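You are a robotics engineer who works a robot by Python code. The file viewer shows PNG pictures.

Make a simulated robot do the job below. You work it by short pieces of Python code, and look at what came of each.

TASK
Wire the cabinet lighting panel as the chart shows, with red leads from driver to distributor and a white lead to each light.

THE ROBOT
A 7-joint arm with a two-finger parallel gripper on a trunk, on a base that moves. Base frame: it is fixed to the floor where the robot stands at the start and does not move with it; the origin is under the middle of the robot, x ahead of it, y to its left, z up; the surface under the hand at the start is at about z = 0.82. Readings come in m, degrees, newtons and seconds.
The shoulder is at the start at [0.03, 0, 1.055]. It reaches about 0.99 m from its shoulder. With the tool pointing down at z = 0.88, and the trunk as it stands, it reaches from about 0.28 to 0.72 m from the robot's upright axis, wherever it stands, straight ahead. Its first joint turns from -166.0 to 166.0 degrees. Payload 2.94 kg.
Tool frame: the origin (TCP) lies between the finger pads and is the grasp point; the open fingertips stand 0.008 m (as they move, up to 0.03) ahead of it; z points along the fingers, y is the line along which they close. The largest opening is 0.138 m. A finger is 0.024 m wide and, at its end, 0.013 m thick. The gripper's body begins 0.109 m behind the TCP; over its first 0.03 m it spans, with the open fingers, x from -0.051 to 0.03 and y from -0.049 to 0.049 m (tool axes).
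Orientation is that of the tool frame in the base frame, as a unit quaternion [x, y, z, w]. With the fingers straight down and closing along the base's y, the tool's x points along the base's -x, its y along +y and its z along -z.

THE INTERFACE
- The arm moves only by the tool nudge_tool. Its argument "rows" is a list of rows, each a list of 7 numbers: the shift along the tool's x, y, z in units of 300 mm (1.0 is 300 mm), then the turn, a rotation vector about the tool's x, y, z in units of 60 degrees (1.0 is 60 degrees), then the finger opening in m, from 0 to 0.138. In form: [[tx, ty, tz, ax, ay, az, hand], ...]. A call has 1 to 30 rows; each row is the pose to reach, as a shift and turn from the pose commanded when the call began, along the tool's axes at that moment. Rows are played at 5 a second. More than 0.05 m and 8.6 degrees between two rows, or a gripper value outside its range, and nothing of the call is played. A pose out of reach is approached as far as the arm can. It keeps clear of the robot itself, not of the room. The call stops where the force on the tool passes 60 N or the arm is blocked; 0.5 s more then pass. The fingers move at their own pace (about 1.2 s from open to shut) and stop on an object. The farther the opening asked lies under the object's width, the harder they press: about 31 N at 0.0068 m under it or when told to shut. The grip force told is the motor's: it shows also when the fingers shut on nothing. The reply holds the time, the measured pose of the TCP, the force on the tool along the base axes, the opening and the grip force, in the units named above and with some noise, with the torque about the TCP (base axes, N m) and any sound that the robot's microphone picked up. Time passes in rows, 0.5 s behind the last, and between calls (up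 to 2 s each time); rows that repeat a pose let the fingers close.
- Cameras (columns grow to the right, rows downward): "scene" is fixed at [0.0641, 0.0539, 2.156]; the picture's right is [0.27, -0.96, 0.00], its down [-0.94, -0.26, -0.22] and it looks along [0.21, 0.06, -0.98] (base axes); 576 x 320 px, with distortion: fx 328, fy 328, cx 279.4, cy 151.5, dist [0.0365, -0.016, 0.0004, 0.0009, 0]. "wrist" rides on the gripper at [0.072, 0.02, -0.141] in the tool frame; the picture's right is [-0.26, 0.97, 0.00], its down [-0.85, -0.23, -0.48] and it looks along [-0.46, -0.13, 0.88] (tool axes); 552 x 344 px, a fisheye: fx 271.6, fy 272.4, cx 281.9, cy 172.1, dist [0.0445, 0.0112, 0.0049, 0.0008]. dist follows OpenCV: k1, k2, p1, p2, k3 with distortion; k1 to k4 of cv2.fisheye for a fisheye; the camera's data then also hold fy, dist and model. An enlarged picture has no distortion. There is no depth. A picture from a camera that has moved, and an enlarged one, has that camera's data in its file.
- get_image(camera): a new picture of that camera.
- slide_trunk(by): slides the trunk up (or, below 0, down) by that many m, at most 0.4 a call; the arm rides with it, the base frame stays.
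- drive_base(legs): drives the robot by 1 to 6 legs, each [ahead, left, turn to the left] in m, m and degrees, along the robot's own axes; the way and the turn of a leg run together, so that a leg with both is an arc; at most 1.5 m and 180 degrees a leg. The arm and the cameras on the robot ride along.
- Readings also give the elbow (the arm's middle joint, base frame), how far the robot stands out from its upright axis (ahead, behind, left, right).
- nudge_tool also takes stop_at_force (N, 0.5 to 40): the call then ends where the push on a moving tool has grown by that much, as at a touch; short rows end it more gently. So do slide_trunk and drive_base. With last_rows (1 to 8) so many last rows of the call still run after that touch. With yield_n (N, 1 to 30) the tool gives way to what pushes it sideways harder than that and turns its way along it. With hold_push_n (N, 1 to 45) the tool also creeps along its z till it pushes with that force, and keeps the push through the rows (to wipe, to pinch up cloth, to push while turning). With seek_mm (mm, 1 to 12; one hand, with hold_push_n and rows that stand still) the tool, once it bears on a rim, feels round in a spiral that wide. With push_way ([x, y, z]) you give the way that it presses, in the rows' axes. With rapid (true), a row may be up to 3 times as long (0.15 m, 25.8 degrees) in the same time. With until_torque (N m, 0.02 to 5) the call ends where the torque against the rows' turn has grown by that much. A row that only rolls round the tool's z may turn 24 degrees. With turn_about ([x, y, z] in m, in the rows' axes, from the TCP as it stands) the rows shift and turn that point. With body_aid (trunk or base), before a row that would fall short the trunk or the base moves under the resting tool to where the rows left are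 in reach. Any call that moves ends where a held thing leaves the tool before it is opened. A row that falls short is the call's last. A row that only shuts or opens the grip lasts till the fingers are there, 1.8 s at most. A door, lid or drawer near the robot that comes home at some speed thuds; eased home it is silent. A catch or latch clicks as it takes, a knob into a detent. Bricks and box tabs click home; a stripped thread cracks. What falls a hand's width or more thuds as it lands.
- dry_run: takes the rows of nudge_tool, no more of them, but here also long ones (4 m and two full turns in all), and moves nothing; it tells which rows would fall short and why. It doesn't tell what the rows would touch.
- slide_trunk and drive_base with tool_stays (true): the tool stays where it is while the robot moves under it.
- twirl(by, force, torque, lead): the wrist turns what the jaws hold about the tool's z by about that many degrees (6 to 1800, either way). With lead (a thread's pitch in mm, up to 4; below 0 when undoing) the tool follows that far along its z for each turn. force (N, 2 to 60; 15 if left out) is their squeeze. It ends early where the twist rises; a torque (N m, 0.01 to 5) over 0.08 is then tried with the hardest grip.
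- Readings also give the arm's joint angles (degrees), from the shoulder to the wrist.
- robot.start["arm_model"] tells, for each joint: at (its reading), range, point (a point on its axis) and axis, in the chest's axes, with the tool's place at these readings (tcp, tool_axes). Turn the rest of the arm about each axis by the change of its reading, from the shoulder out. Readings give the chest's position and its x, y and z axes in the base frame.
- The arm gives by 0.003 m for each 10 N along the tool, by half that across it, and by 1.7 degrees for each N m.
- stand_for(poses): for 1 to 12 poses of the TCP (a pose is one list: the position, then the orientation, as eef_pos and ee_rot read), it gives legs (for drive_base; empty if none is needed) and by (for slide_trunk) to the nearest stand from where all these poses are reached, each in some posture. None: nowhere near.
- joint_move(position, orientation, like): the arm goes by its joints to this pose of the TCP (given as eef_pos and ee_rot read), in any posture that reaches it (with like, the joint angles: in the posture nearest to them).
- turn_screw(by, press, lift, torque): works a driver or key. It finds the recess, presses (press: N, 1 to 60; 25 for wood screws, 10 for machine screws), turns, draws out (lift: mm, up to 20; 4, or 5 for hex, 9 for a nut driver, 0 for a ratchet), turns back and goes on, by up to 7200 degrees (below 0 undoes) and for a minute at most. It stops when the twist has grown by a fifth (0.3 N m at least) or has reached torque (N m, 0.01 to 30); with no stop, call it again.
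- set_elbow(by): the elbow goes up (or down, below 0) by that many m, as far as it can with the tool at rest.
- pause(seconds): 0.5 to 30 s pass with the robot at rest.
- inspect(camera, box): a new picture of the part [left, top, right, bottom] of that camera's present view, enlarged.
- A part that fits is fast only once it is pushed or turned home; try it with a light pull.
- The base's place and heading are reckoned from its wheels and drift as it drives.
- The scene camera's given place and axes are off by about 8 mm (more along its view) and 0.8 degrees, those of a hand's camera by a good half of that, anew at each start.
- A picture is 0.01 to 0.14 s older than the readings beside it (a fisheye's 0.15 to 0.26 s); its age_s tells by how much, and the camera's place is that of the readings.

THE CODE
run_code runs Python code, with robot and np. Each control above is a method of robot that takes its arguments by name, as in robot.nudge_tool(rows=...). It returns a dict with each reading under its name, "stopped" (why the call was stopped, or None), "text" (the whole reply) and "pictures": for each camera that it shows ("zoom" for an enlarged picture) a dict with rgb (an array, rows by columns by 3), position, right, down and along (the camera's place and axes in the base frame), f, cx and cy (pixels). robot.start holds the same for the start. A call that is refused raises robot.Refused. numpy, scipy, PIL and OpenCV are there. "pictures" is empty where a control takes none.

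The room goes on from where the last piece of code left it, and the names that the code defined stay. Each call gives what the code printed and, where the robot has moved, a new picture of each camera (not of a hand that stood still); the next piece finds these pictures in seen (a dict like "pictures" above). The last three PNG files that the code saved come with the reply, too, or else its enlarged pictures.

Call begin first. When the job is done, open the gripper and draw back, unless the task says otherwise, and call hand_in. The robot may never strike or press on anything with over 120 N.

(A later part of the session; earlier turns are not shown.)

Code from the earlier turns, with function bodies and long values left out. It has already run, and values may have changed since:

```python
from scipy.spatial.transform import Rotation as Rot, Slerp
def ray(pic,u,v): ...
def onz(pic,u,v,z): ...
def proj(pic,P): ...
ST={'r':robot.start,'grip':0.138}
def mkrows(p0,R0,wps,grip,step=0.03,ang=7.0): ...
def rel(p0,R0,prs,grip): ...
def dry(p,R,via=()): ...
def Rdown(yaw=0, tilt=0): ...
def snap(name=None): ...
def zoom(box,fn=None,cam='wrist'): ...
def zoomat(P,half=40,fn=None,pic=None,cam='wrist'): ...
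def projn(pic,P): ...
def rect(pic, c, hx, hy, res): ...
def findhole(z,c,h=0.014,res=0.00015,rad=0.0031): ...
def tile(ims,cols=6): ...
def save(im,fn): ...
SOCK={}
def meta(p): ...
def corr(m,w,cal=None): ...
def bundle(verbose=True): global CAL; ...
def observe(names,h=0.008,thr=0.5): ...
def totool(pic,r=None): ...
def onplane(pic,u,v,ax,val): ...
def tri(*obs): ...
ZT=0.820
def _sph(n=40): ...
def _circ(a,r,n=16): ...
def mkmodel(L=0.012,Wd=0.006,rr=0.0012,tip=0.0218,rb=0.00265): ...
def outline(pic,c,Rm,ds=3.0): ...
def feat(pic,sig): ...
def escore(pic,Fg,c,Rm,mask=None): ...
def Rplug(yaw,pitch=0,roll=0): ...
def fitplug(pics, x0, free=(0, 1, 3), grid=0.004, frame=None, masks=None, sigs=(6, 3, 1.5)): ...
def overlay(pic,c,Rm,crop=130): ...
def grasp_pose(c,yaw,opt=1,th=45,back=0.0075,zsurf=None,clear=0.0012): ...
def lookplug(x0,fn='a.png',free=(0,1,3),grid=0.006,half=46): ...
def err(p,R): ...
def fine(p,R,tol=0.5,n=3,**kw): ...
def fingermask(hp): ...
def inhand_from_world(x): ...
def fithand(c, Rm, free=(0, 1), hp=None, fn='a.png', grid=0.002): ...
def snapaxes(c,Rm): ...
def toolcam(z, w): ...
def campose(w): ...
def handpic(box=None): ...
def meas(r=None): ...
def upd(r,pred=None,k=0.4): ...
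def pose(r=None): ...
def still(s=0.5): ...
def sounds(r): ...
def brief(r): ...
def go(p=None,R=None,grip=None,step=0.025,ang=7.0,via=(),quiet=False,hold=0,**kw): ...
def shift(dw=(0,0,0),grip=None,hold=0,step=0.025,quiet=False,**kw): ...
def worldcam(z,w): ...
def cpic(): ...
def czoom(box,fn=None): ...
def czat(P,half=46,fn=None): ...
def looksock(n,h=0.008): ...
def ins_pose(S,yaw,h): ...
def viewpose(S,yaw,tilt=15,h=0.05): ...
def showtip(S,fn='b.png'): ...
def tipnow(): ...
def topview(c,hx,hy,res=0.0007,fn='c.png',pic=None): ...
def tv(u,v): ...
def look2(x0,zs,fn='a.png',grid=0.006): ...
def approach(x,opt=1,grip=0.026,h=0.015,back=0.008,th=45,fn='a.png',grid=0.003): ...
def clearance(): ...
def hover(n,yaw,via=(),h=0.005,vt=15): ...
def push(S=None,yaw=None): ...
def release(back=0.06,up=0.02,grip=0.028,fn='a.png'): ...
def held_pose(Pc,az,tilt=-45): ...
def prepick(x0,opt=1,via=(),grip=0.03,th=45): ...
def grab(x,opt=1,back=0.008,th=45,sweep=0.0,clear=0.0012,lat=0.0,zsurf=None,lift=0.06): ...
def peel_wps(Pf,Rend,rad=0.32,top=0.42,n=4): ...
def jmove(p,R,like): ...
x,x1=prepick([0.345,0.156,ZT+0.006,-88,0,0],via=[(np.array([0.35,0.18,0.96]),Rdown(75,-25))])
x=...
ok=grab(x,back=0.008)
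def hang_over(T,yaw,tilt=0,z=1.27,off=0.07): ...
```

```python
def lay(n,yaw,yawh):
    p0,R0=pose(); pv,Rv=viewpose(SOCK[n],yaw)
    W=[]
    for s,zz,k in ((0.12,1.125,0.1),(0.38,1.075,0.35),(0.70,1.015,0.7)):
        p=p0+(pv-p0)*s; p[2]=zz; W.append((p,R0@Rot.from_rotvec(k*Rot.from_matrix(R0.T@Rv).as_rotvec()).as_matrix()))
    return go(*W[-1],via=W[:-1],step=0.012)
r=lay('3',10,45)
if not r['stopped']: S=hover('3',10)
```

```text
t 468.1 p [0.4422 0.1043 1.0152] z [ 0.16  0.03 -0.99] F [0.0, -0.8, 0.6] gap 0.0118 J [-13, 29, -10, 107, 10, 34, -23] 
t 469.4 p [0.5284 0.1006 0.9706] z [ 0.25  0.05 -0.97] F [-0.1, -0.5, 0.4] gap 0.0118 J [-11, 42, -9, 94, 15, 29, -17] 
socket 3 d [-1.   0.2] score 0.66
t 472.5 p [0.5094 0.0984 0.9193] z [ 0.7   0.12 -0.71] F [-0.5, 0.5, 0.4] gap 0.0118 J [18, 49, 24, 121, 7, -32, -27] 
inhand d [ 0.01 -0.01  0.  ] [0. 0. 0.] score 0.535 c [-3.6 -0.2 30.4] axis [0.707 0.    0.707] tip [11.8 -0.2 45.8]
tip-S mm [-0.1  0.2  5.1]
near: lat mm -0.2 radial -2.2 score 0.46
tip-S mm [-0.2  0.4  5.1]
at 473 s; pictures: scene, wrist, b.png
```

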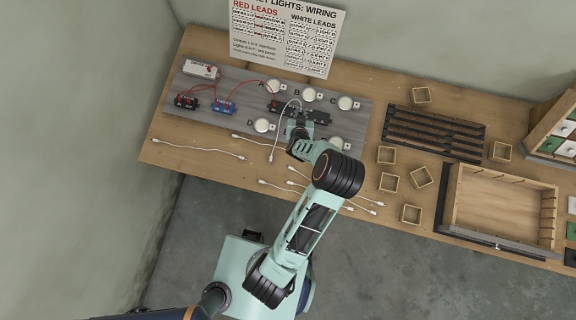

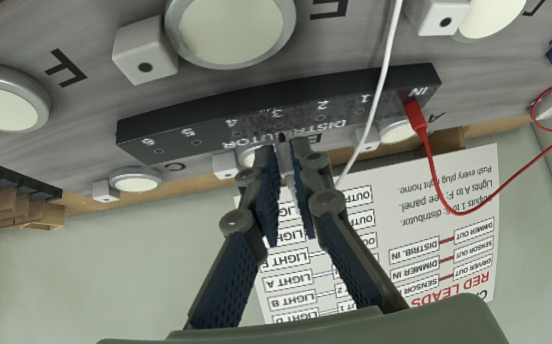

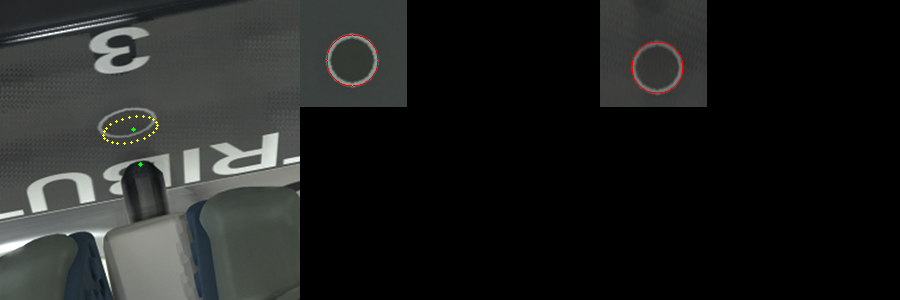

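```python
if push():
    release(grip=0.026,back=0.08)
    go([0.36,0.15,1.03],Rdown(-10,-10),grip=0.05); still()
    topview([0.36,0.15,0.826],0.16,0.2);
```

```text
entry [ 0.3 -0.3 -5.7] [1.99 0.2  3.45]
(-6.7,5) (-7.7,7) (-8.8,11) (-10.6,8) t 478.8 p [0.509  0.0985 0.902 ] z [ 0.71  0.13 -0.7 ] F [1.4, 0.2, 7.7] gap 0.0118 J [18, 52, 23, 121, 5, -35, -27]  heard: snap
(-11.8,8) (-12.6,12) (-10.8,15) snapped True F [-1.24 -0.3  15.48]
t 486.5 p [0.4527 0.0892 0.9799] z [ 0.7   0.12 -0.7 ] F [-1.1, 0.1, -0.3] gap 0.0261 J [24, 36, 28, 134, 7, -32, -25] 
t 488.8 p [0.3601 0.1498 1.0297] z [-0.17  0.03 -0.98] F [-0.3, 0.7, -0.7] gap 0.0501 J [-36, 33, -32, 103, 23, 59, 2]
at 489 s; pictures: scene, wrist, a.png, c.png
```

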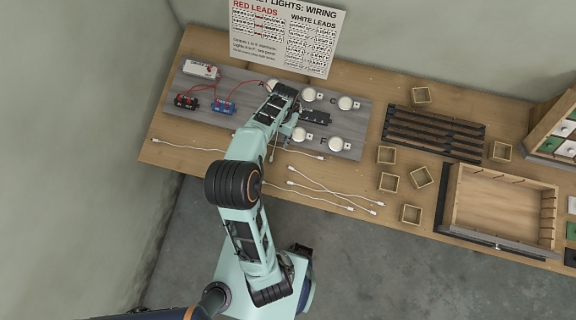

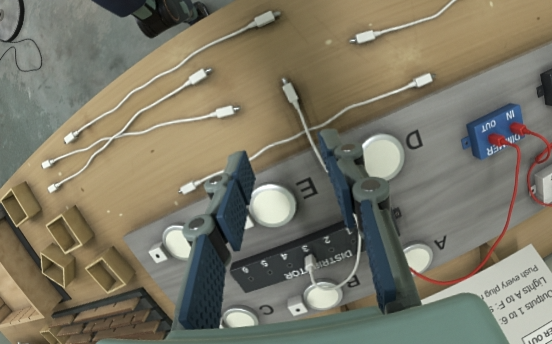

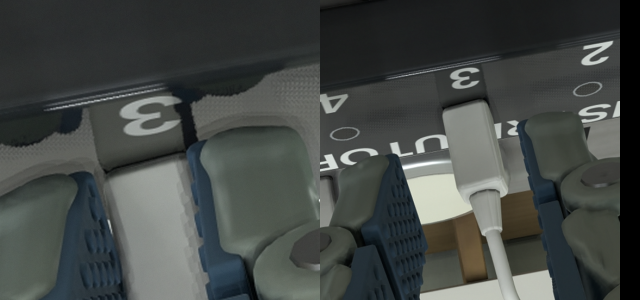

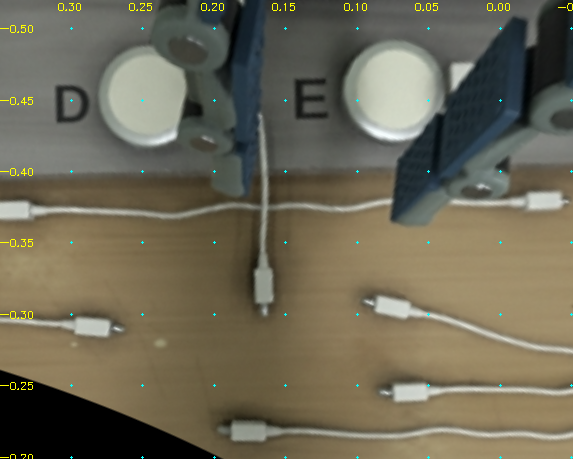

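```python
x0=[0.321,0.165,ZT+0.006,180,0,0]
z1=czat(np.array(x0[:3])); x,s=fitplug([z1],x0,grid=0.006); print(x,s)
def sideview(x,sgn=1,fn='a.png'):
    yaw=x[3]-180+sgn*75
    o=np.array([np.cos(np.radians(yaw)),np.sin(np.radians(yaw)),0])
    R=Rdown(yaw,30); p=np.array([x[0],x[1],0.91])-0.03*o
    go(p,R,via=[(p+[0,0,0.05],Rdown(yaw,15))]); still()
    z=czat(x[:3]); xs,s=fitplug([z],x,(0,1),grid=0.004); xs,s=fitplug([z],xs,(0,1,4),grid=0,sigs=(4,2,1.5)); print('side',xs,round(s,2))
    save(overlay(z,xs[:3],Rplug(*xs[3:]),200),fn); return xs,z
xs,z=sideview(x,-1)
```

```text
[  0.3216   0.1664   0.826  181.297    0.       0.    ] 0.7057952284812927
t 492.4 p [0.3138 0.1949 0.91  ] z [ 0.14 -0.48 -0.87] F [-0.5, 0.6, -0.4] gap 0.0501 J [-80, 61, -53, 112, 29, 39, 89] 
side [  0.3215   0.1659   0.826  181.297    0.0777   0.    ] 0.54
at 493 s; pictures: scene, wrist, a.png
```

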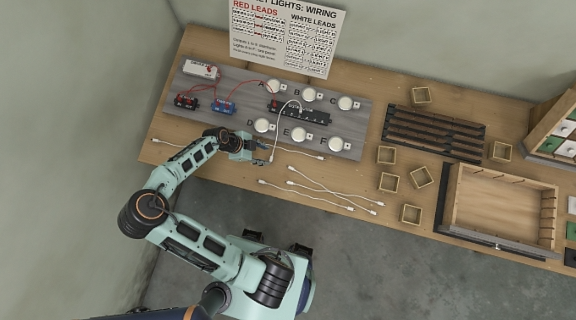

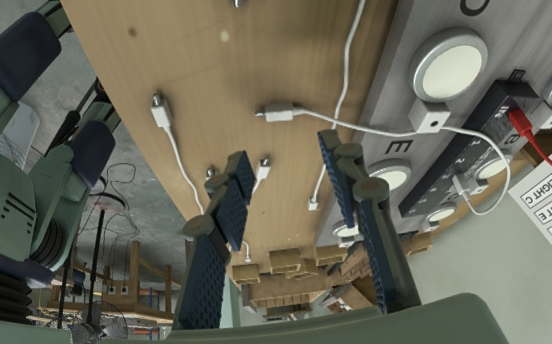

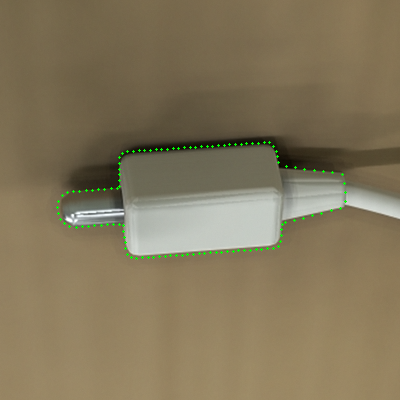

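```python
go([0.33,0.17,0.97],Rdown(-20,-5),via=[(pose()[0]+[0,0,0.04],pose()[1])]); still()
x,x1=prepick(x)
if x1 is not None:
    x=approach(x,grip=0.026)
    ok=grab(x,back=0.008)
    if ok:
        print(ST['r']['joint angles'])
        dry(*viewpose(SOCK['A'],30,22),via=[(np.array([0.42,0.17,1.0]),Rdown(10,-15)),(np.array([0.52,0.18,1.02]),Rdown(20,5))])
```

```text
t 495.8 p [0.3298 0.1701 0.9705] z [-0.08  0.03 -1.  ] F [0.4, 0.0, 0.0] gap 0.0501 J [-37, 33, -27, 115, 27, 42, 12] 
first [  0.3217   0.1644   0.826  181.4274   0.       0.    ] 0.67
every row is in reach
t 498.1 p [0.3394 0.1647 0.8992] z [-0.71 -0.02 -0.71] F [-0.4, -0.3, -0.3] gap 0.0301 J [-20, 69, -16, 68, 19, 90, -1] 
flat [  0.3212   0.1655   0.826  181.5369   0.       0.    ] 0.68 
free2 [  0.3212   0.1655   0.826  181.5725   0.6294  -0.9511] 0.68 
free1 [  0.3217   0.1644   0.826  181.473    0.343    1.1176] 0.67
plug [  0.3213   0.1653   0.826  181.5647   0.       0.    ] score 0.663
at grasp F [0.39, -0.29, -0.23] [ 0.7 -0.4 -0.1]
expected c [-2.   0.7 30.6] gap 0.0119
inhand d [-1.15 -0.02  0.  ] [0. 0. 0.] score 0.59 c [-2.8  0.  29.8] axis [0.708 0.    0.706] tip [12.7  0.  45.2]
t 504.6 p [0.3414 0.1657 0.9091] z [-0.71 -0.02 -0.71] F [0.1, 0.3, 0.0] gap 0.0119 J [-20, 68, -15, 68, 19, 91, -1] 
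inhand d [ 0.06 -0.03  0.  ] [0. 0. 0.] score 0.505 c [-2.7  0.  29.8] axis [0.708 0.    0.706] tip [12.7  0.  45.2]
corner clearance mm 3.2
[-20.1, 68.2, -15.4, 68.1, 19.0, 91.0, -1.1]
every row is in reach
at 505 s; pictures: scene, wrist, a.png, b.png
```

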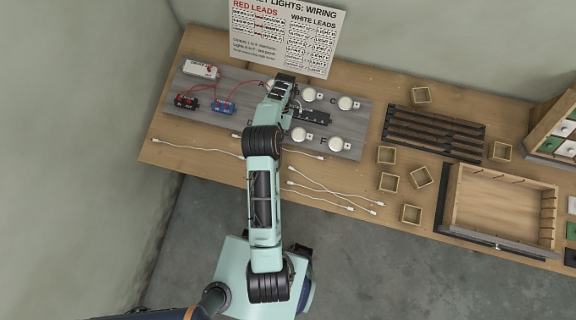

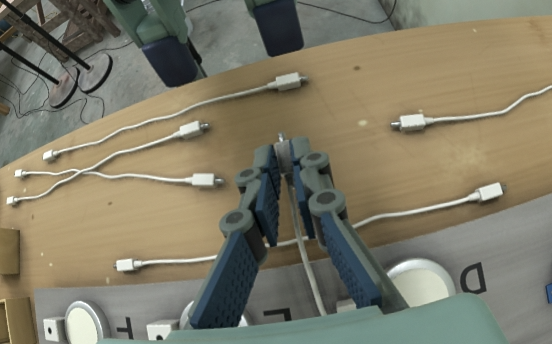

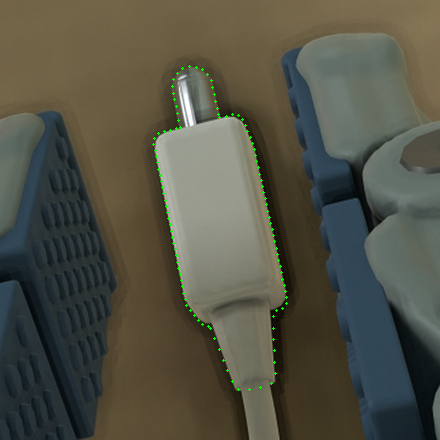

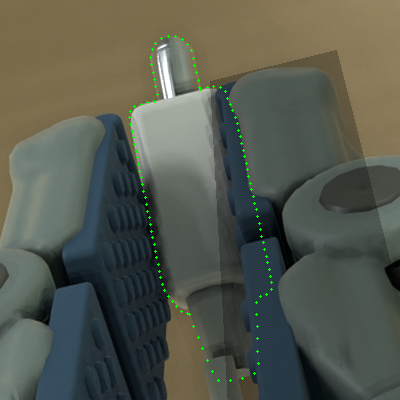

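```python
S=hover('A',18,via=[(np.array([0.42,0.17,1.0]),Rdown(5,-15)),(np.array([0.53,0.18,1.03]),Rdown(12,8))],vt=22)
```

```text
t 508.2 p [0.6118 0.1968 0.9702] z [ 0.36  0.11 -0.93] F [-0.5, 0.7, -0.1] gap 0.0119 J [-18, 52, -11, 77, 21, 30, -21] 
socket A d [-1.4 -1.1] score 0.69
t 511.0 p [0.5978 0.1914 0.9195] z [ 0.67  0.22 -0.71] F [0.2, -0.1, 0.2] gap 0.0119 J [9, 55, 24, 101, 16, -19, -38] 
inhand d [ 0.02 -0.    0.  ] [0. 0. 0.] score 0.559 c [-2.7  0.  29.8] axis [0.708 0.    0.706] tip [12.7  0.  45.2]
tip-S mm [-0.5  0.2  5.2]
near: lat mm -0.1 radial -1.8 score 0.46
tip-S mm [-0.5  0.3  5.2]
at 511 s; pictures: scene, wrist, b.png
```

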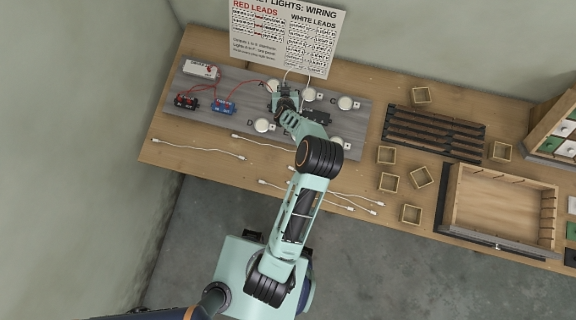

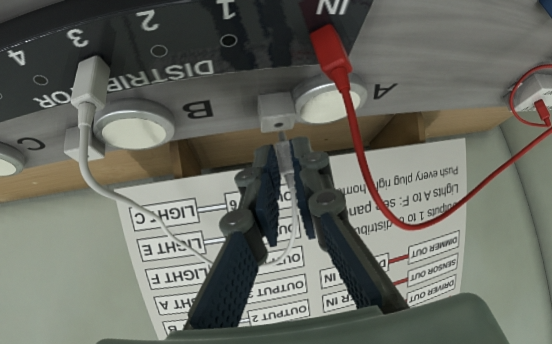

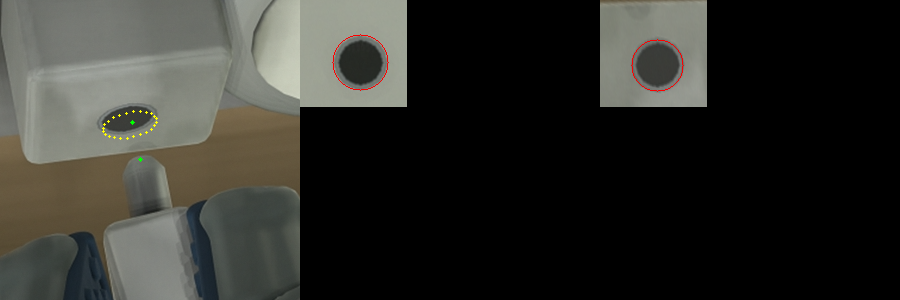

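```python
if push():
    release(grip=0.026,back=0.10,fn='c.png')
    go([0.42,0.22,1.05],Rdown(20,5),grip=0.06)
    r=jmove([0.31,0.29,1.0],Rdown(30,-5),[-30,25,0,110,0,45,0]); still()
    x,x1=prepick([0.291,0.281,ZT+0.006,-92,0,0],via=[(np.array([0.30,0.30,0.96]),Rdown(75,-25))])
```

```text
entry [ 0.1  0.5 -5.6] [1.74 0.31 3.9 ]
(-6.9,5) (-8.0,8) (-8.7,9) t 516.8 p [0.5986 0.1924 0.9038] z [ 0.68  0.22 -0.7 ] F [-0.4, -0.2, 7.0] gap 0.0119 J [9, 58, 24, 100, 15, -21, -38]  heard: snap
(-10.5,9) (-11.5,8) (-12.2,12) (-10.1,15) snapped True F [-1.32 -0.24 14.56]
t 526.0 p [0.5306 0.169  0.994 ] z [ 0.67  0.22 -0.71] F [-0.5, -0.2, -0.3] gap 0.0262 J [16, 40, 29, 118, 17, -19, -36] 
t 527.6 p [0.4201 0.2203 1.0498] z [ 0.08  0.03 -1.  ] F [0.5, 0.4, -0.4] gap 0.0599 J [-39, 31, -26, 100, 18, 46, -14] 
t 529.0 p [0.3104 0.2901 0.9999] z [-0.08 -0.04 -1.  ] F [0.5, 0.1, 0.6] gap 0.0599 J [-33, 31, -1, 106, 1, 46, 1] 
first [  0.2929   0.2836   0.826  -94.8677   0.       0.    ] 0.62
every row is in reach
t 532.3 p [0.2948 0.3011 0.8993] z [-0.06 -0.71 -0.71] F [-0.2, -0.5, 0.3] gap 0.0301 J [-49, 64, 0, 76, -25, 79, -21] 
flat [  0.2935   0.2835   0.826  -95.3792   0.       0.    ] 0.57 
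free2 [  0.2935   0.2836   0.826  -94.8945   5.9623   0.3011] 0.58 
free1 [  0.2929   0.2836   0.826  -94.989   -0.3528   1.099 ] 0.62
at 533 s; pictures: scene, wrist, c.png, a.png
```

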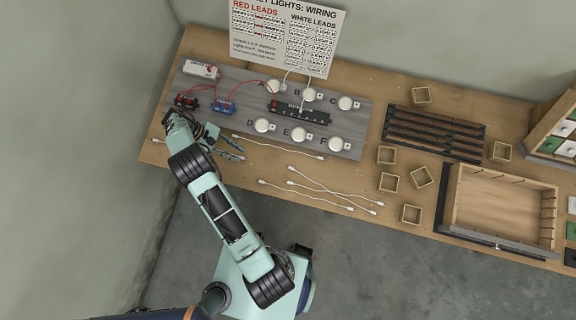

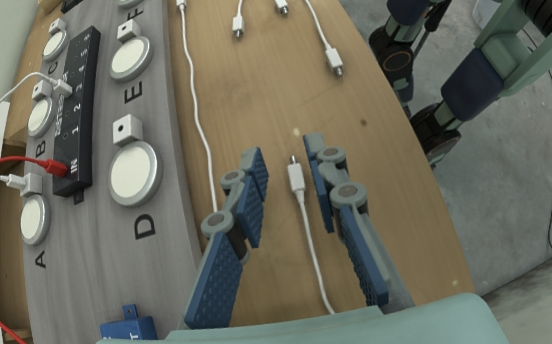

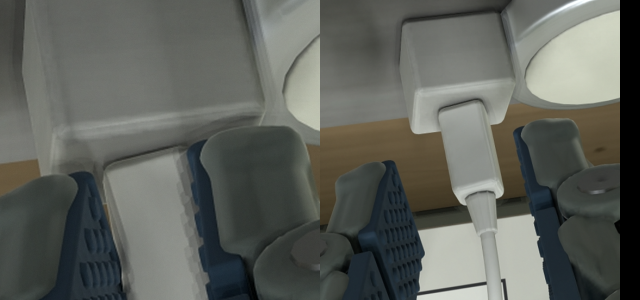

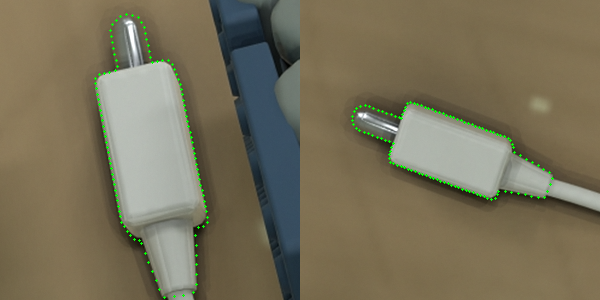

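```python
x=approach(x,grip=0.026)
ok=grab(x,back=0.008)
if ok:
    W=peel_wps(np.array([0.27,0.53,0.826]),Rdown(50,-5))
    for w_ in W: print(w_[0],w_[0]-0.272*w_[1][:,2])
    r=dry(*W[-1],via=W[:-1])
    if 'every row' in r['text']:
        go(*W[-1],via=W[:-1],step=0.015,ang=4)
        r=go(*hang_over([0.29,0.20],45,-5),step=0.012); still(2.0)
        if not r['stopped']:
            go(*hang_over([0.29,0.20],45,-5,1.175),step=0.01); still(1.0)
        topview([0.30,0.16,0.826],0.13,0.2,fn='a.png');
```

```text
plug [  0.2938   0.2831   0.826  -95.2126   0.       0.    ] score 0.552
at grasp F [-0.39, 0.08, 0.36] [ 0.3 -0.3 -0.1]
expected c [-3.1  0.7 29.3] gap 0.0118
inhand d [-0.37 -0.03  0.  ] [0. 0. 0.] score 0.528 c [-3.4  0.  29. ] axis [0.708 0.    0.706] tip [12.   0.  44.4]
t 538.9 p [0.2958 0.3018 0.9095] z [-0.06 -0.7  -0.71] F [0.1, -0.3, -0.4] gap 0.0118 J [-48, 63, 0, 77, -25, 79, -21] 
inhand d [-0.12 -0.05  0.  ] [0. 0. 0.] score 0.538 c [-3.5  0.1 28.9] axis [0.708 0.    0.706] tip [12.   0.1 44.3]
corner clearance mm 2.0
[0.2889 0.3019 1.0033] [0.3168 0.4558 1.2258]
[0.2777 0.3362 1.0936] [0.3092 0.4472 1.3399]
[0.2614 0.4143 1.136 ] [0.2886 0.4794 1.3987]
[0.2437 0.4986 1.1451] [0.259  0.5167 1.4161]
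[0.2437 0.4986 1.2751] [0.259  0.5167 1.5461]
every row is in reach
t 546.8 p [0.2442 0.4987 1.2758] z [-0.06 -0.07 -1.  ] F [0.1, -0.1, -0.1] gap 0.0118 J [-51, 33, 6, 54, -3, 97, 7] 
t 553.2 p [0.2401 0.1512 1.2696] z [-0.06 -0.06 -1.  ] F [0.8, -0.3, 0.0] gap 0.0118 J [-27, -5, -6, 107, -2, 82, -23] 
t 557.7 p [0.2402 0.1505 1.1744] z [-0.06 -0.06 -1.  ] F [-0.6, 0.1, -0.2] gap 0.0118 J [-26, -2, -6, 120, -2, 66, -23]
at 559 s; pictures: scene, wrist, b.png, a.png
```

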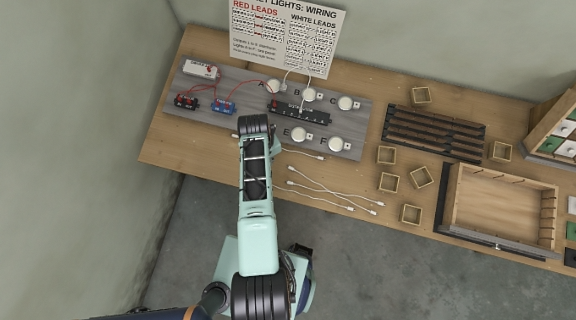

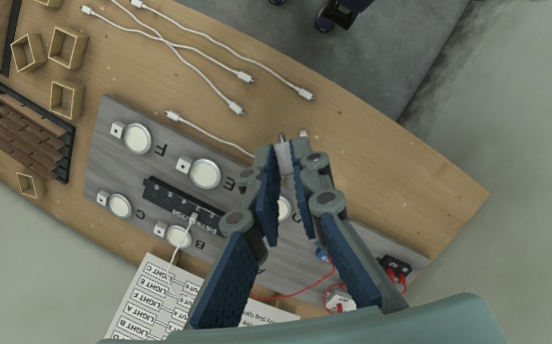

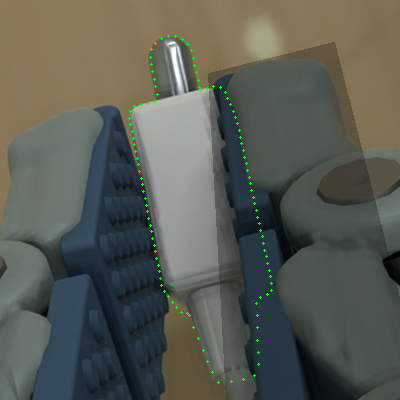

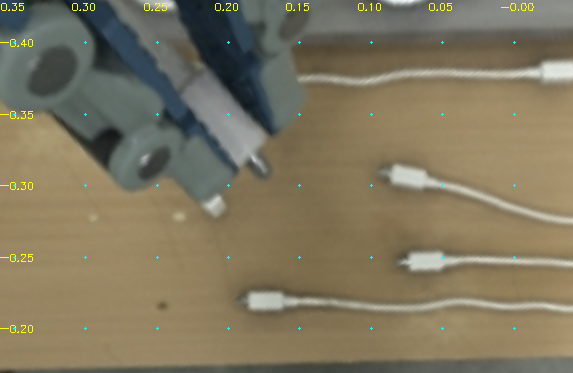

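```python
r=lay('2',3,45)
if not r['stopped']: S=hover('2',3)
```

```text
t 564.0 p [0.4415 0.1388 1.0152] z [ 0.16  0.02 -0.99] F [0.0, 0.3, -0.1] gap 0.0118 J [-21, 30, -13, 106, 11, 34, -14] 
t 565.3 p [0.5288 0.1338 0.9697] z [ 0.26  0.01 -0.97] F [0.5, 1.3, 0.4] gap 0.0118 J [-19, 43, -14, 93, 16, 29, -6] 
socket 2 d [-1.2 -0.5] score 0.62
t 568.2 p [0.509  0.1323 0.9183] z [ 0.71  0.04 -0.71] F [0.4, 0.4, -0.9] gap 0.0118 J [-6, 46, 4, 121, 13, -32, -8] 
inhand d [0.12 0.11 0.  ] [0. 0. 0.] score 0.517 c [-3.4 -0.  29. ] axis [0.708 0.    0.706] tip [12.  -0.  44.4]
tip-S mm [ 0.  -0.   5.1]
near: lat mm 0.2 radial -0.6 score 0.41
tip-S mm [ 0.  -0.2  5.1]
at 569 s; pictures: scene, wrist, b.png
```

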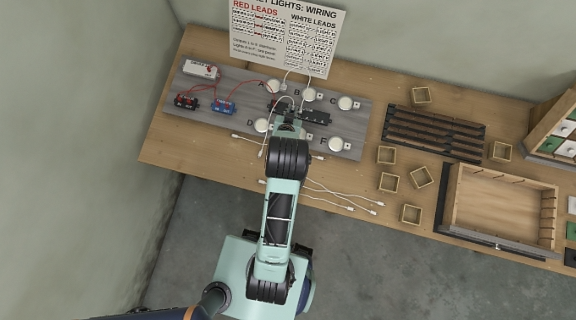

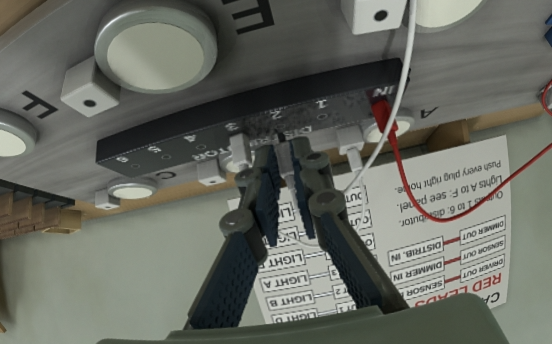

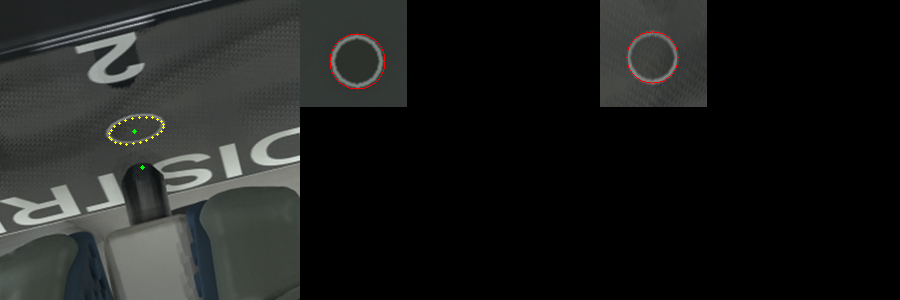

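```python
if push():
    release(grip=0.020,back=0.08)
    go([0.36,0.19,1.03],Rdown(-10,-10),grip=0.05); still()
    topview([0.36,0.19,0.826],0.16,0.2);
```

```text
entry [ 0.1 -0.  -5.5] [0.85 1.29 3.47]
(-4.1,6) (-6.2,8) (-7.6,9) t 573.9 p [0.5092 0.1334 0.9031] z [ 0.71  0.03 -0.7 ] F [0.7, 1.1, 6.9] gap 0.0118 J [-6, 48, 4, 120, 13, -35, -8]  heard: snap
(-9.9,8) (-11.8,8) (-13.1,11) (-13.8,15) snapped True F [-1.56  0.3  14.94]
t 582.1 p [0.4526 0.1306 0.978 ] z [ 0.71  0.04 -0.7 ] F [0.1, -0.3, 0.3] gap 0.0199 J [-8, 33, 4, 134, 15, -33, -8] 
t 584.5 p [0.36   0.1899 1.0306] z [-0.17  0.03 -0.98] F [-1.0, 0.2, 0.0] gap 0.0501 J [-45, 37, -40, 101, 29, 62, 3]
at 585 s; pictures: scene, wrist, a.png, c.png
```

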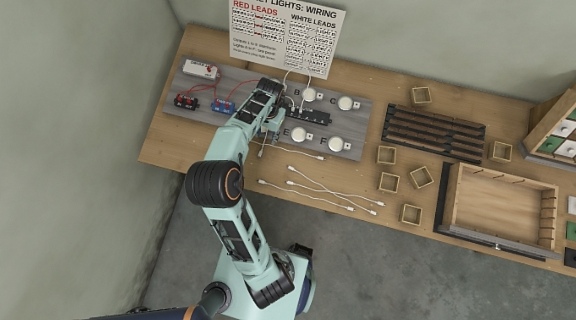

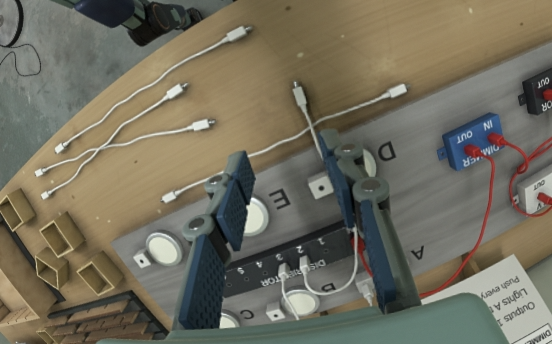

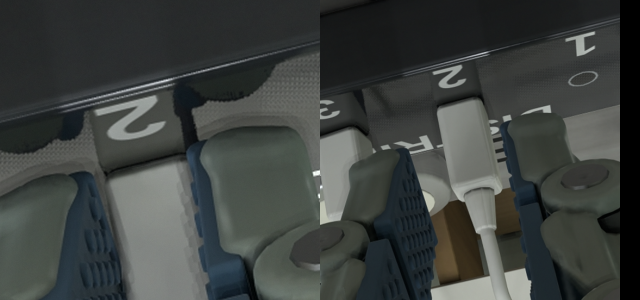

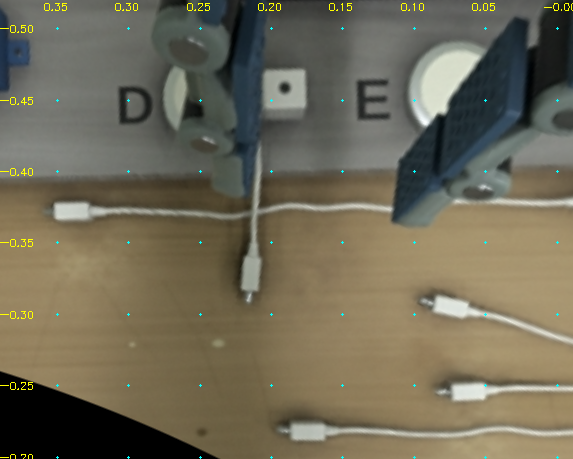

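```python
x,x1=prepick([0.329,0.214,ZT+0.006,175,0,0])
ok=False
if x1 is not None:
    x=approach(x,grip=0.026)
    ok=grab(x,back=0.0085)
if ok:
    S=hover('B',8,via=[(np.array([0.42,0.17,1.02]),Rdown(0,-15)),(np.array([0.50,0.08,1.06]),Rdown(5,8)),(np.array([0.58,0.04,1.03]),Rdown(8,20))],vt=22)
```

```text
first [  0.33     0.2152   0.826  174.3214   0.       0.    ] 0.7
every row is in reach
t 586.7 p [0.3478 0.2135 0.8998] z [-0.71  0.07 -0.7 ] F [0.0, -0.2, 0.3] gap 0.03 J [-26, 73, -25, 62, 34, 95, 2] 
flat [  0.3296   0.2142   0.826  174.3421   0.       0.    ] 0.66 
free2 [  0.3296   0.2142   0.826  174.54     2.3188  -0.5015] 0.66 
free1 [  0.3301   0.2153   0.826  174.3564   3.681   -1.5784] 0.71
plug [  0.3303   0.2146   0.826  174.3575   0.       0.    ] score 0.642
at grasp F [-0.3, 0.26, 0.49] [ 0.2 -0.3 -0.3]
expected c [-1.9  0.3 30. ] gap 0.0122
inhand d [-0.47 -0.05  0.  ] [0. 0. 0.] score 0.557 c [-2.2  0.  29.7] axis [0.709 0.    0.705] tip [13.2  0.  45. ]
t 593.2 p [0.3496 0.2123 0.9093] z [-0.7   0.07 -0.71] F [0.1, 0.9, -0.7] gap 0.0122 J [-26, 72, -25, 63, 33, 95, 1] 
inhand d [ 0.04 -0.02  0.  ] [0. 0. 0.] score 0.494 c [-2.2  0.1 29.7] axis [0.709 0.    0.705] tip [13.3  0.1 45. ]
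corner clearance mm 3.5
t 597.5 p [0.6178 0.0438 0.9701] z [ 0.37  0.05 -0.93] F [0.6, 0.1, 0.4] gap 0.0122 J [-14, 53, -25, 80, 43, 34, -39] 
socket B d [-1.2 -0.7] score 0.72
t 600.6 p [0.602  0.0404 0.9194] z [ 0.7  0.1 -0.7] F [0.5, 0.5, -0.1] gap 0.0122 J [36, 63, 42, 103, 30, -24, -69] 
inhand d [ 0.17 -0.01  0.  ] [0. 0. 0.] score 0.517 c [-2.1  0.1 29.8] axis [0.709 0.    0.705] tip [13.4  0.1 45.2]
tip-S mm [-0.6 -0.3  4.6]
near: lat mm 0.1 radial 0.5 score 0.42
tip-S mm [-0.5 -0.4  4.6]
at 601 s; pictures: scene, wrist, a.png, b.png
```

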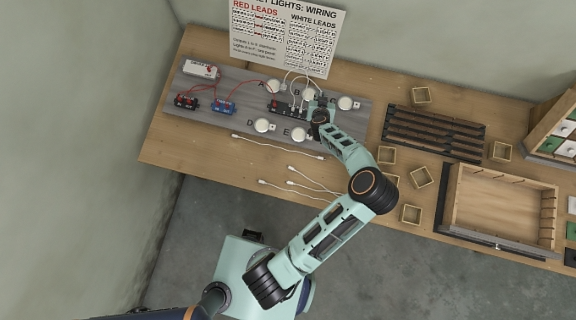

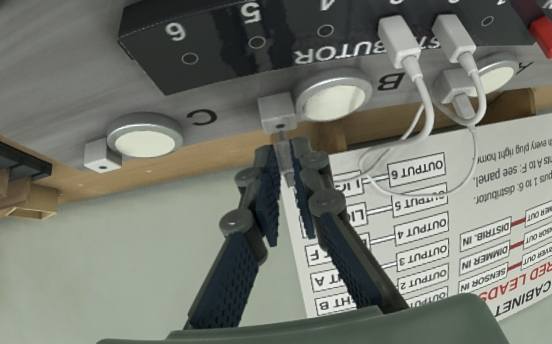

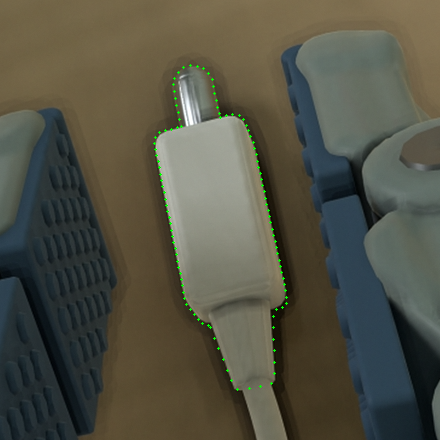

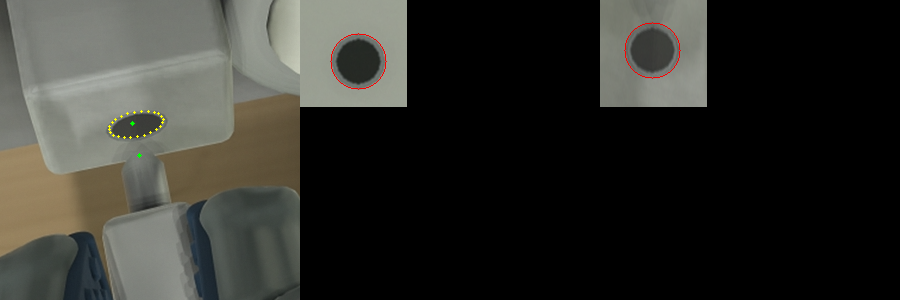

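```python
if push():
    release(grip=0.026,back=0.10,fn='c.png')
    go([0.42,0.04,1.05],Rdown(0,5),grip=0.06)
    r=jmove([0.29,0.06,1.0],Rdown(-30,-10),[0,20,0,120,0,50,30]); still()
    x,x1=prepick([0.247,0.063,ZT+0.006,90,0,0],via=[(np.array([0.27,0.05,0.96]),Rdown(-75,-28))])
```

```text
entry [ 0.1  0.  -5.2] [-0.76  1.22  4.27]
(-6.5,6) (-7.5,8) (-8.3,10) (-9.7,8) t 607.0 p [0.6014 0.0405 0.9035] z [ 0.71  0.1  -0.7 ] F [0.3, 0.2, 8.0] gap 0.0122 J [37, 66, 43, 102, 29, -25, -70]  heard: snap
(-11.1,9) (-11.9,13) snapped True F [-1.71  0.81 13.09]
t 614.0 p [0.531  0.0313 0.9939] z [ 0.7   0.11 -0.7 ] F [0.1, 0.2, -0.6] gap 0.0261 J [46, 48, 49, 120, 32, -24, -66] 
t 616.2 p [0.4202 0.0404 1.0507] z [ 0.09 -0.   -1.  ] F [-0.5, 0.3, -0.5] gap 0.0601 J [-35, 32, -46, 106, 31, 48, -25] 
t 618.0 p [0.2904 0.0599 1.0007] z [-0.14  0.08 -0.99] F [0.2, 0.6, -0.5] gap 0.0601 J [2, 23, 0, 122, 6, 43, 23] 
first [ 0.2493  0.0636  0.826  92.0565  0.      0.    ] 0.65
every row is in reach
t 621.2 p [0.2495 0.0455 0.8994] z [-0.03  0.71 -0.71] F [-0.1, -0.8, -0.2] gap 0.0298 J [36, 48, 5, 122, 45, 47, 13] 
flat [ 0.2493  0.0651  0.826  92.0388  0.      0.    ] 0.62 
free2 [ 0.2493  0.065   0.826  92.3114  3.7552 -0.8763] 0.63 
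free1 [ 0.2494  0.0636  0.826  92.1068  1.8626 -1.195 ] 0.65
at 622 s; pictures: scene, wrist, c.png, a.png
```

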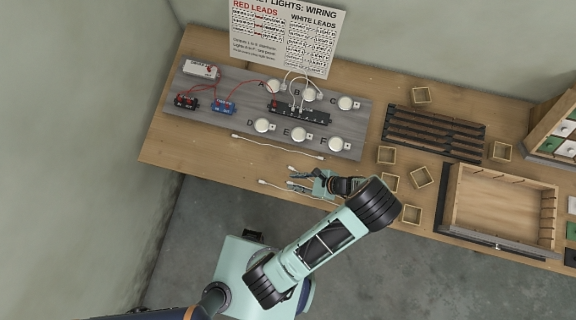

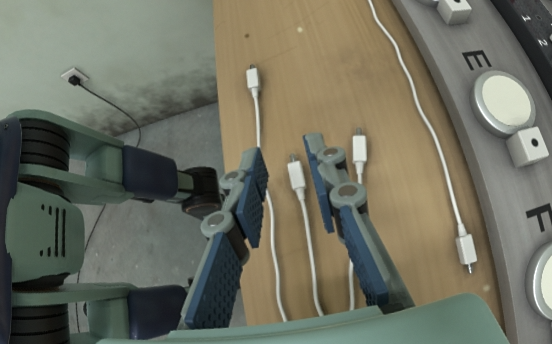

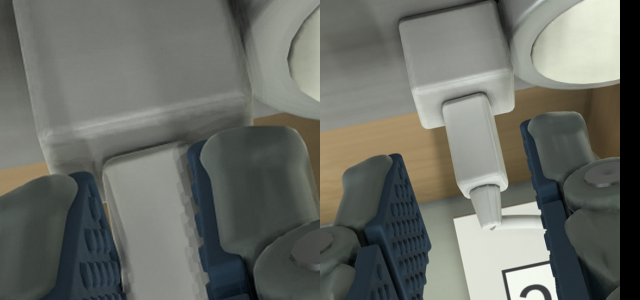

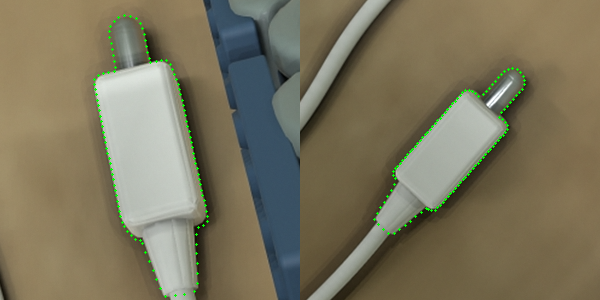

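```python
x=approach(x,grip=0.022)
ok=grab(x,back=0.0085)
if ok:
    W=peel_wps(np.array([0.25,-0.25,0.826]),Rdown(-45,-15))
    for w_ in W: print(w_[0],w_[0]-0.272*w_[1][:,2])
    r=dry(*W[-1],via=W[:-1])
    if 'every row' in r['text']:
        go(*W[1],via=W[:1],step=0.015,ang=4)
        z=robot.inspect(camera='scene',box=[260,150,410,233])['pictures']['zoom']; save(z['rgb'],'a.png')
```

```text
plug [ 0.2486  0.0647  0.826  92.2197  0.      0.    ] score 0.624
at grasp F [1.19, 0.27, 3.13] [0.1 0.3 0.3]
expected c [-3.2 -0.2 29.9] gap 0.0122
inhand d [0.85 0.19 0.  ] [0. 0. 0.] score 0.542 c [-2.6 -0.2 30.5] axis [0.707 0.    0.708] tip [12.8 -0.2 45.9]
t 627.9 p [0.2497 0.0459 0.9093] z [-0.03  0.71 -0.71] F [0.3, -0.3, 0.2] gap 0.0122 J [36, 46, 5, 123, 45, 48, 13] 
inhand d [ 0.03 -0.01  0.  ] [0. 0. 0.] score 0.559 c [-2.6 -0.2 30.5] axis [0.707 0.    0.708] tip [12.8 -0.2 45.9]
corner clearance mm 3.8
[0.2448 0.0104 1.0109] [ 0.2734 -0.1534  1.2262]
[ 0.2392 -0.0538  1.0886] [ 0.2826 -0.1831  1.3239]
[ 0.2328 -0.1361  1.1351] [ 0.2835 -0.2268  1.3865]
[ 0.2257 -0.2254  1.1462] [ 0.2754 -0.2752  1.4089]
[ 0.2257 -0.2254  1.2762] [ 0.2754 -0.2752  1.5389]
every row is in reach
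t 631.4 p [ 0.2395 -0.0547  1.089 ] z [-0.16  0.47 -0.87] F [0.1, -0.2, -0.8] gap 0.0122 J [31, 19, -2, 115, 19, 70, 21]
at 631 s; pictures: scene, wrist, b.png, a.png
```

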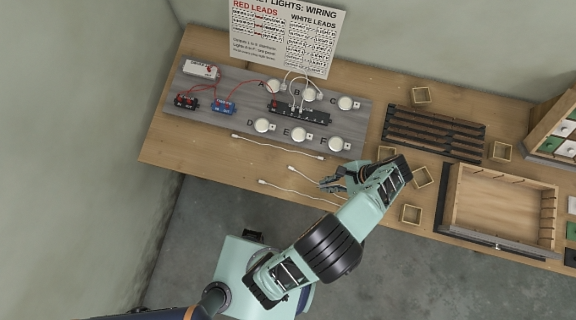

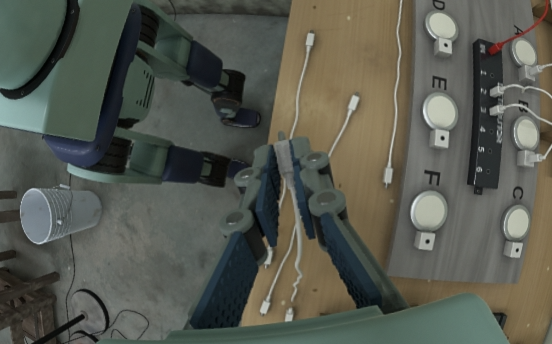

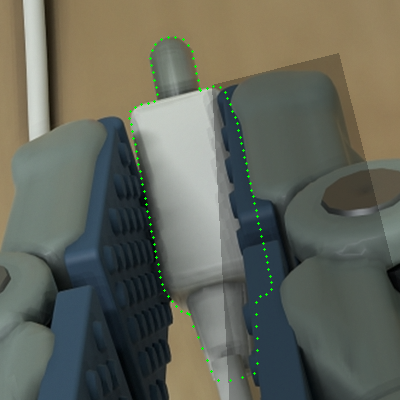

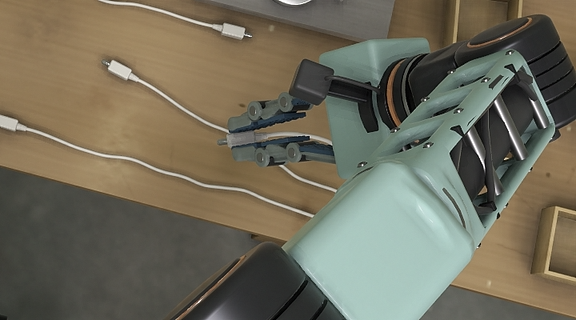

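```python
go(*W[-1],via=W[2:-1],step=0.012,ang=4)
r=go(*hang_over([0.305,-0.10],-35,-5),step=0.01); still(2.0)
if not r['stopped']:
    go(*hang_over([0.305,-0.10],-35,-5,1.175),step=0.01); still(1.0)
topview([0.30,-0.12,0.826],0.13,0.24,fn='a.png');
```

```text
t 637.8 p [ 0.226  -0.2253  1.275 ] z [-0.18  0.18 -0.97] F [0.5, -0.1, -0.7] gap 0.0122 J [37, 14, -7, 85, 1, 95, 0] 
t 641.6 p [ 0.2477 -0.0598  1.2699] z [-0.07  0.05 -1.  ] F [0.7, -0.2, -0.2] gap 0.0122 J [23, -4, 3, 106, 1, 82, 14] 
t 646.1 p [ 0.2476 -0.0595  1.1755] z [-0.07  0.05 -1.  ] F [0.2, 0.2, 0.1] gap 0.0122 J [23, 0, 3, 118, 1, 67, 14]
at 647 s; pictures: scene, wrist, a.png
```

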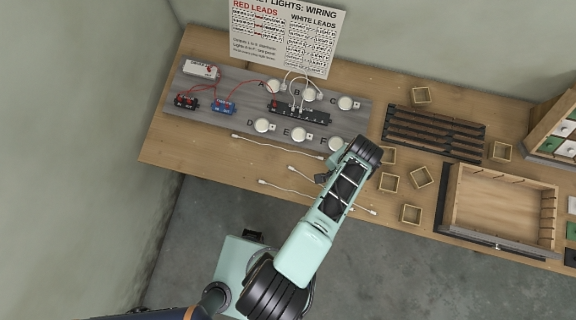

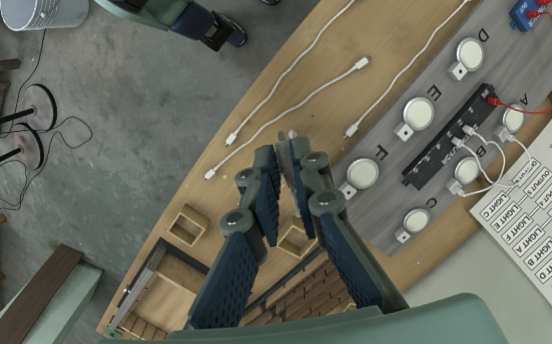

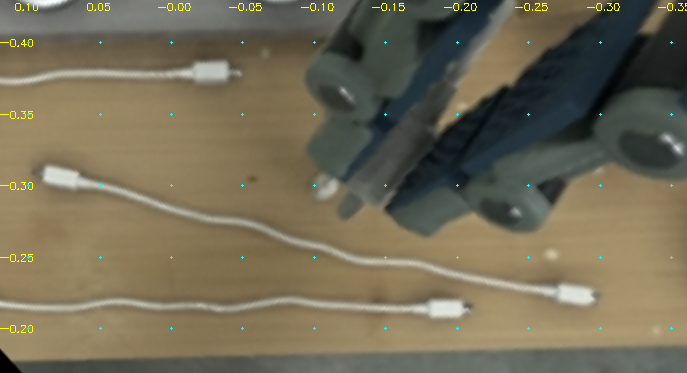

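```python
r=lay('6',0,-35)
if not r['stopped']: S=hover('6',0)
```

```text
t 652.4 p [ 0.4463 -0.014   1.0147] z [ 0.16 -0.01 -0.99] F [-0.1, -0.5, -0.9] gap 0.0122 J [15, 30, 10, 106, -8, 34, 10] 
t 653.6 p [0.5314 0.006  0.9713] z [ 0.26  0.   -0.97] F [0.5, 0.5, 0.6] gap 0.0122 J [12, 42, 10, 94, -12, 29, 4] 
socket 6 d [0.1 0.3] score 0.66
t 656.6 p [0.5133 0.0057 0.9197] z [ 0.71 -0.   -0.71] F [-0.3, 0.4, 0.5] gap 0.0122 J [2, 45, -4, 121, -10, -33, 7] 
inhand d [0.03 0.   0.  ] [0. 0. 0.] score 0.481 c [-2.6 -0.2 30.5] axis [0.707 0.    0.708] tip [12.8 -0.2 46. ]
tip-S mm [-0.3 -1.1  4.5]
near: lat mm 0.1 radial -4.5 score 0.56
tip-S mm [-0.3 -1.3  4.5]
at 657 s; pictures: scene, wrist, b.png
```

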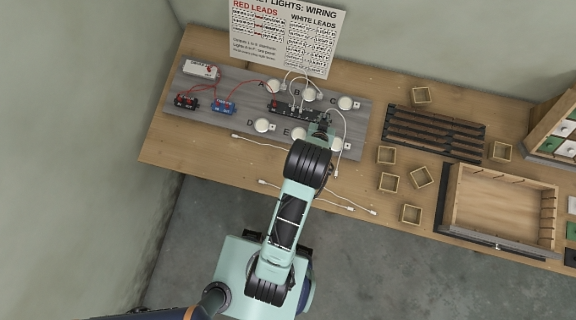

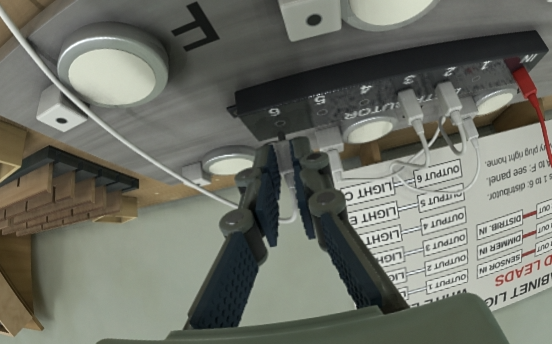

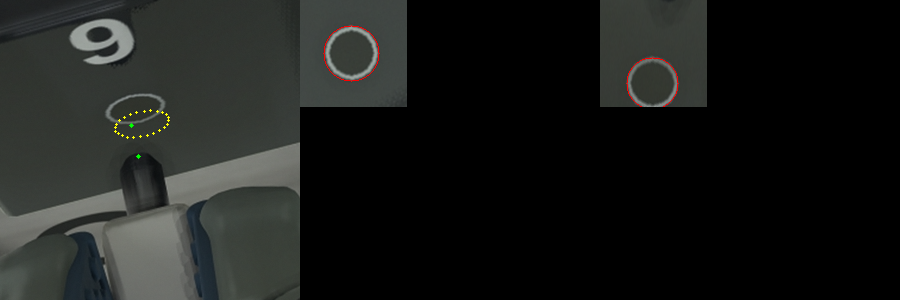

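```python
ST['S']=ST['S']+[-0.0007,0,0]
if push():
    release(grip=0.026,back=0.08)
    go([0.36,-0.08,1.03],Rdown(0,-10),grip=0.05); still()
    topview([0.36,-0.09,0.826],0.16,0.2);
```

```text
entry [ 0.3 -0.  -5.5] [ 0.42 -1.66  3.12]
(-6.7,5) (-7.4,6) (-8.3,8) (-9.9,8) t 663.1 p [0.5136 0.0061 0.9029] z [ 0.71  0.   -0.7 ] F [0.4, -0.2, 6.8] gap 0.0122 J [2, 48, -4, 120, -10, -35, 7]  heard: snap
(-12.1,8) (-13.3,11) (-14.1,14) snapped True F [-1.29 -0.76 14.21]
t 670.6 p [0.4558 0.0067 0.9802] z [ 0.71  0.   -0.71] F [0.4, 0.2, 0.7] gap 0.0261 J [3, 32, -4, 134, -11, -32, 7] 
t 672.6 p [ 0.3606 -0.0795  1.0298] z [-0.18  0.   -0.98] F [-0.2, -0.7, 0.1] gap 0.0503 J [36, 34, 28, 101, -20, 59, 0]
at 673 s; pictures: scene, wrist, a.png, c.png
```

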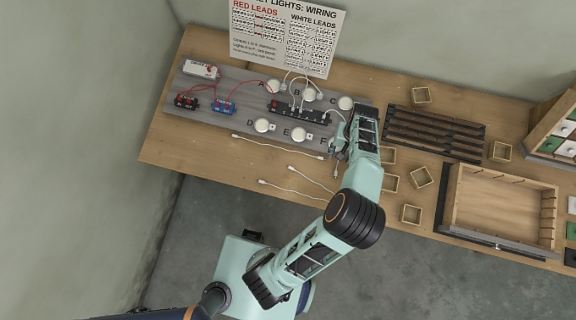

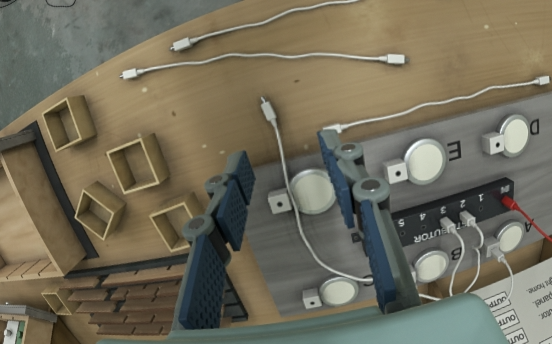

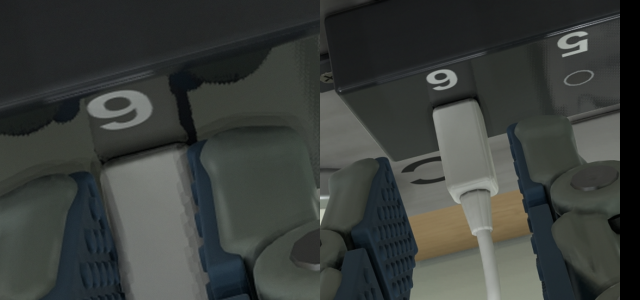

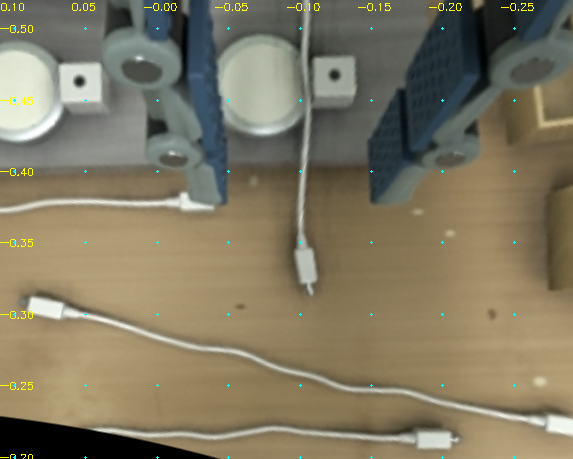

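```python
x0=[0.334,-0.105,ZT+0.006,190,0,0]
z1=czat(np.array(x0[:3])); x,s=fitplug([z1],x0,grid=0.006); print(x,s)
xs,z=sideview(x,-1,'c.png')
go([0.345,-0.10,0.97],Rdown(-10,-5),via=[(pose()[0]+[0,0,0.04],pose()[1])]); still()
x,x1=prepick(x)
```

```text
[  0.3355  -0.1028   0.826  189.1518   0.       0.    ] 0.6313799619674683
t 676.3 p [ 0.3235 -0.0753  0.9098] z [ 0.2  -0.46 -0.87] F [-0.2, 0.1, -0.1] gap 0.0503 J [-37, 47, -41, 132, -40, 0, 116] 
side [  0.3365  -0.1022   0.826  189.1518   1.6151   0.    ] 0.54
t 679.7 p [ 0.3451 -0.0998  0.9699] z [-0.09  0.02 -1.  ] F [0.0, -0.2, -0.7] gap 0.0503 J [43, 37, 29, 109, -25, 45, 11] 
first [  0.3356  -0.1012   0.826  188.939    0.       0.    ] 0.59
every row is in reach
t 682.0 p [ 0.3537 -0.0987  0.8992] z [-0.7  -0.11 -0.71] F [0.4, -0.9, 0.4] gap 0.0303 J [23, 72, 23, 64, -32, 93, -2] 
flat [  0.3362  -0.1017   0.826  189.0624   0.       0.    ] 0.62 
free2 [  0.3361  -0.1017   0.826  189.5356   6.8211  -0.6832] 0.63 
free1 [  0.3356  -0.1012   0.826  189.1573   0.9245   0.853 ] 0.59
at 682 s; pictures: scene, wrist, c.png, a.png
```

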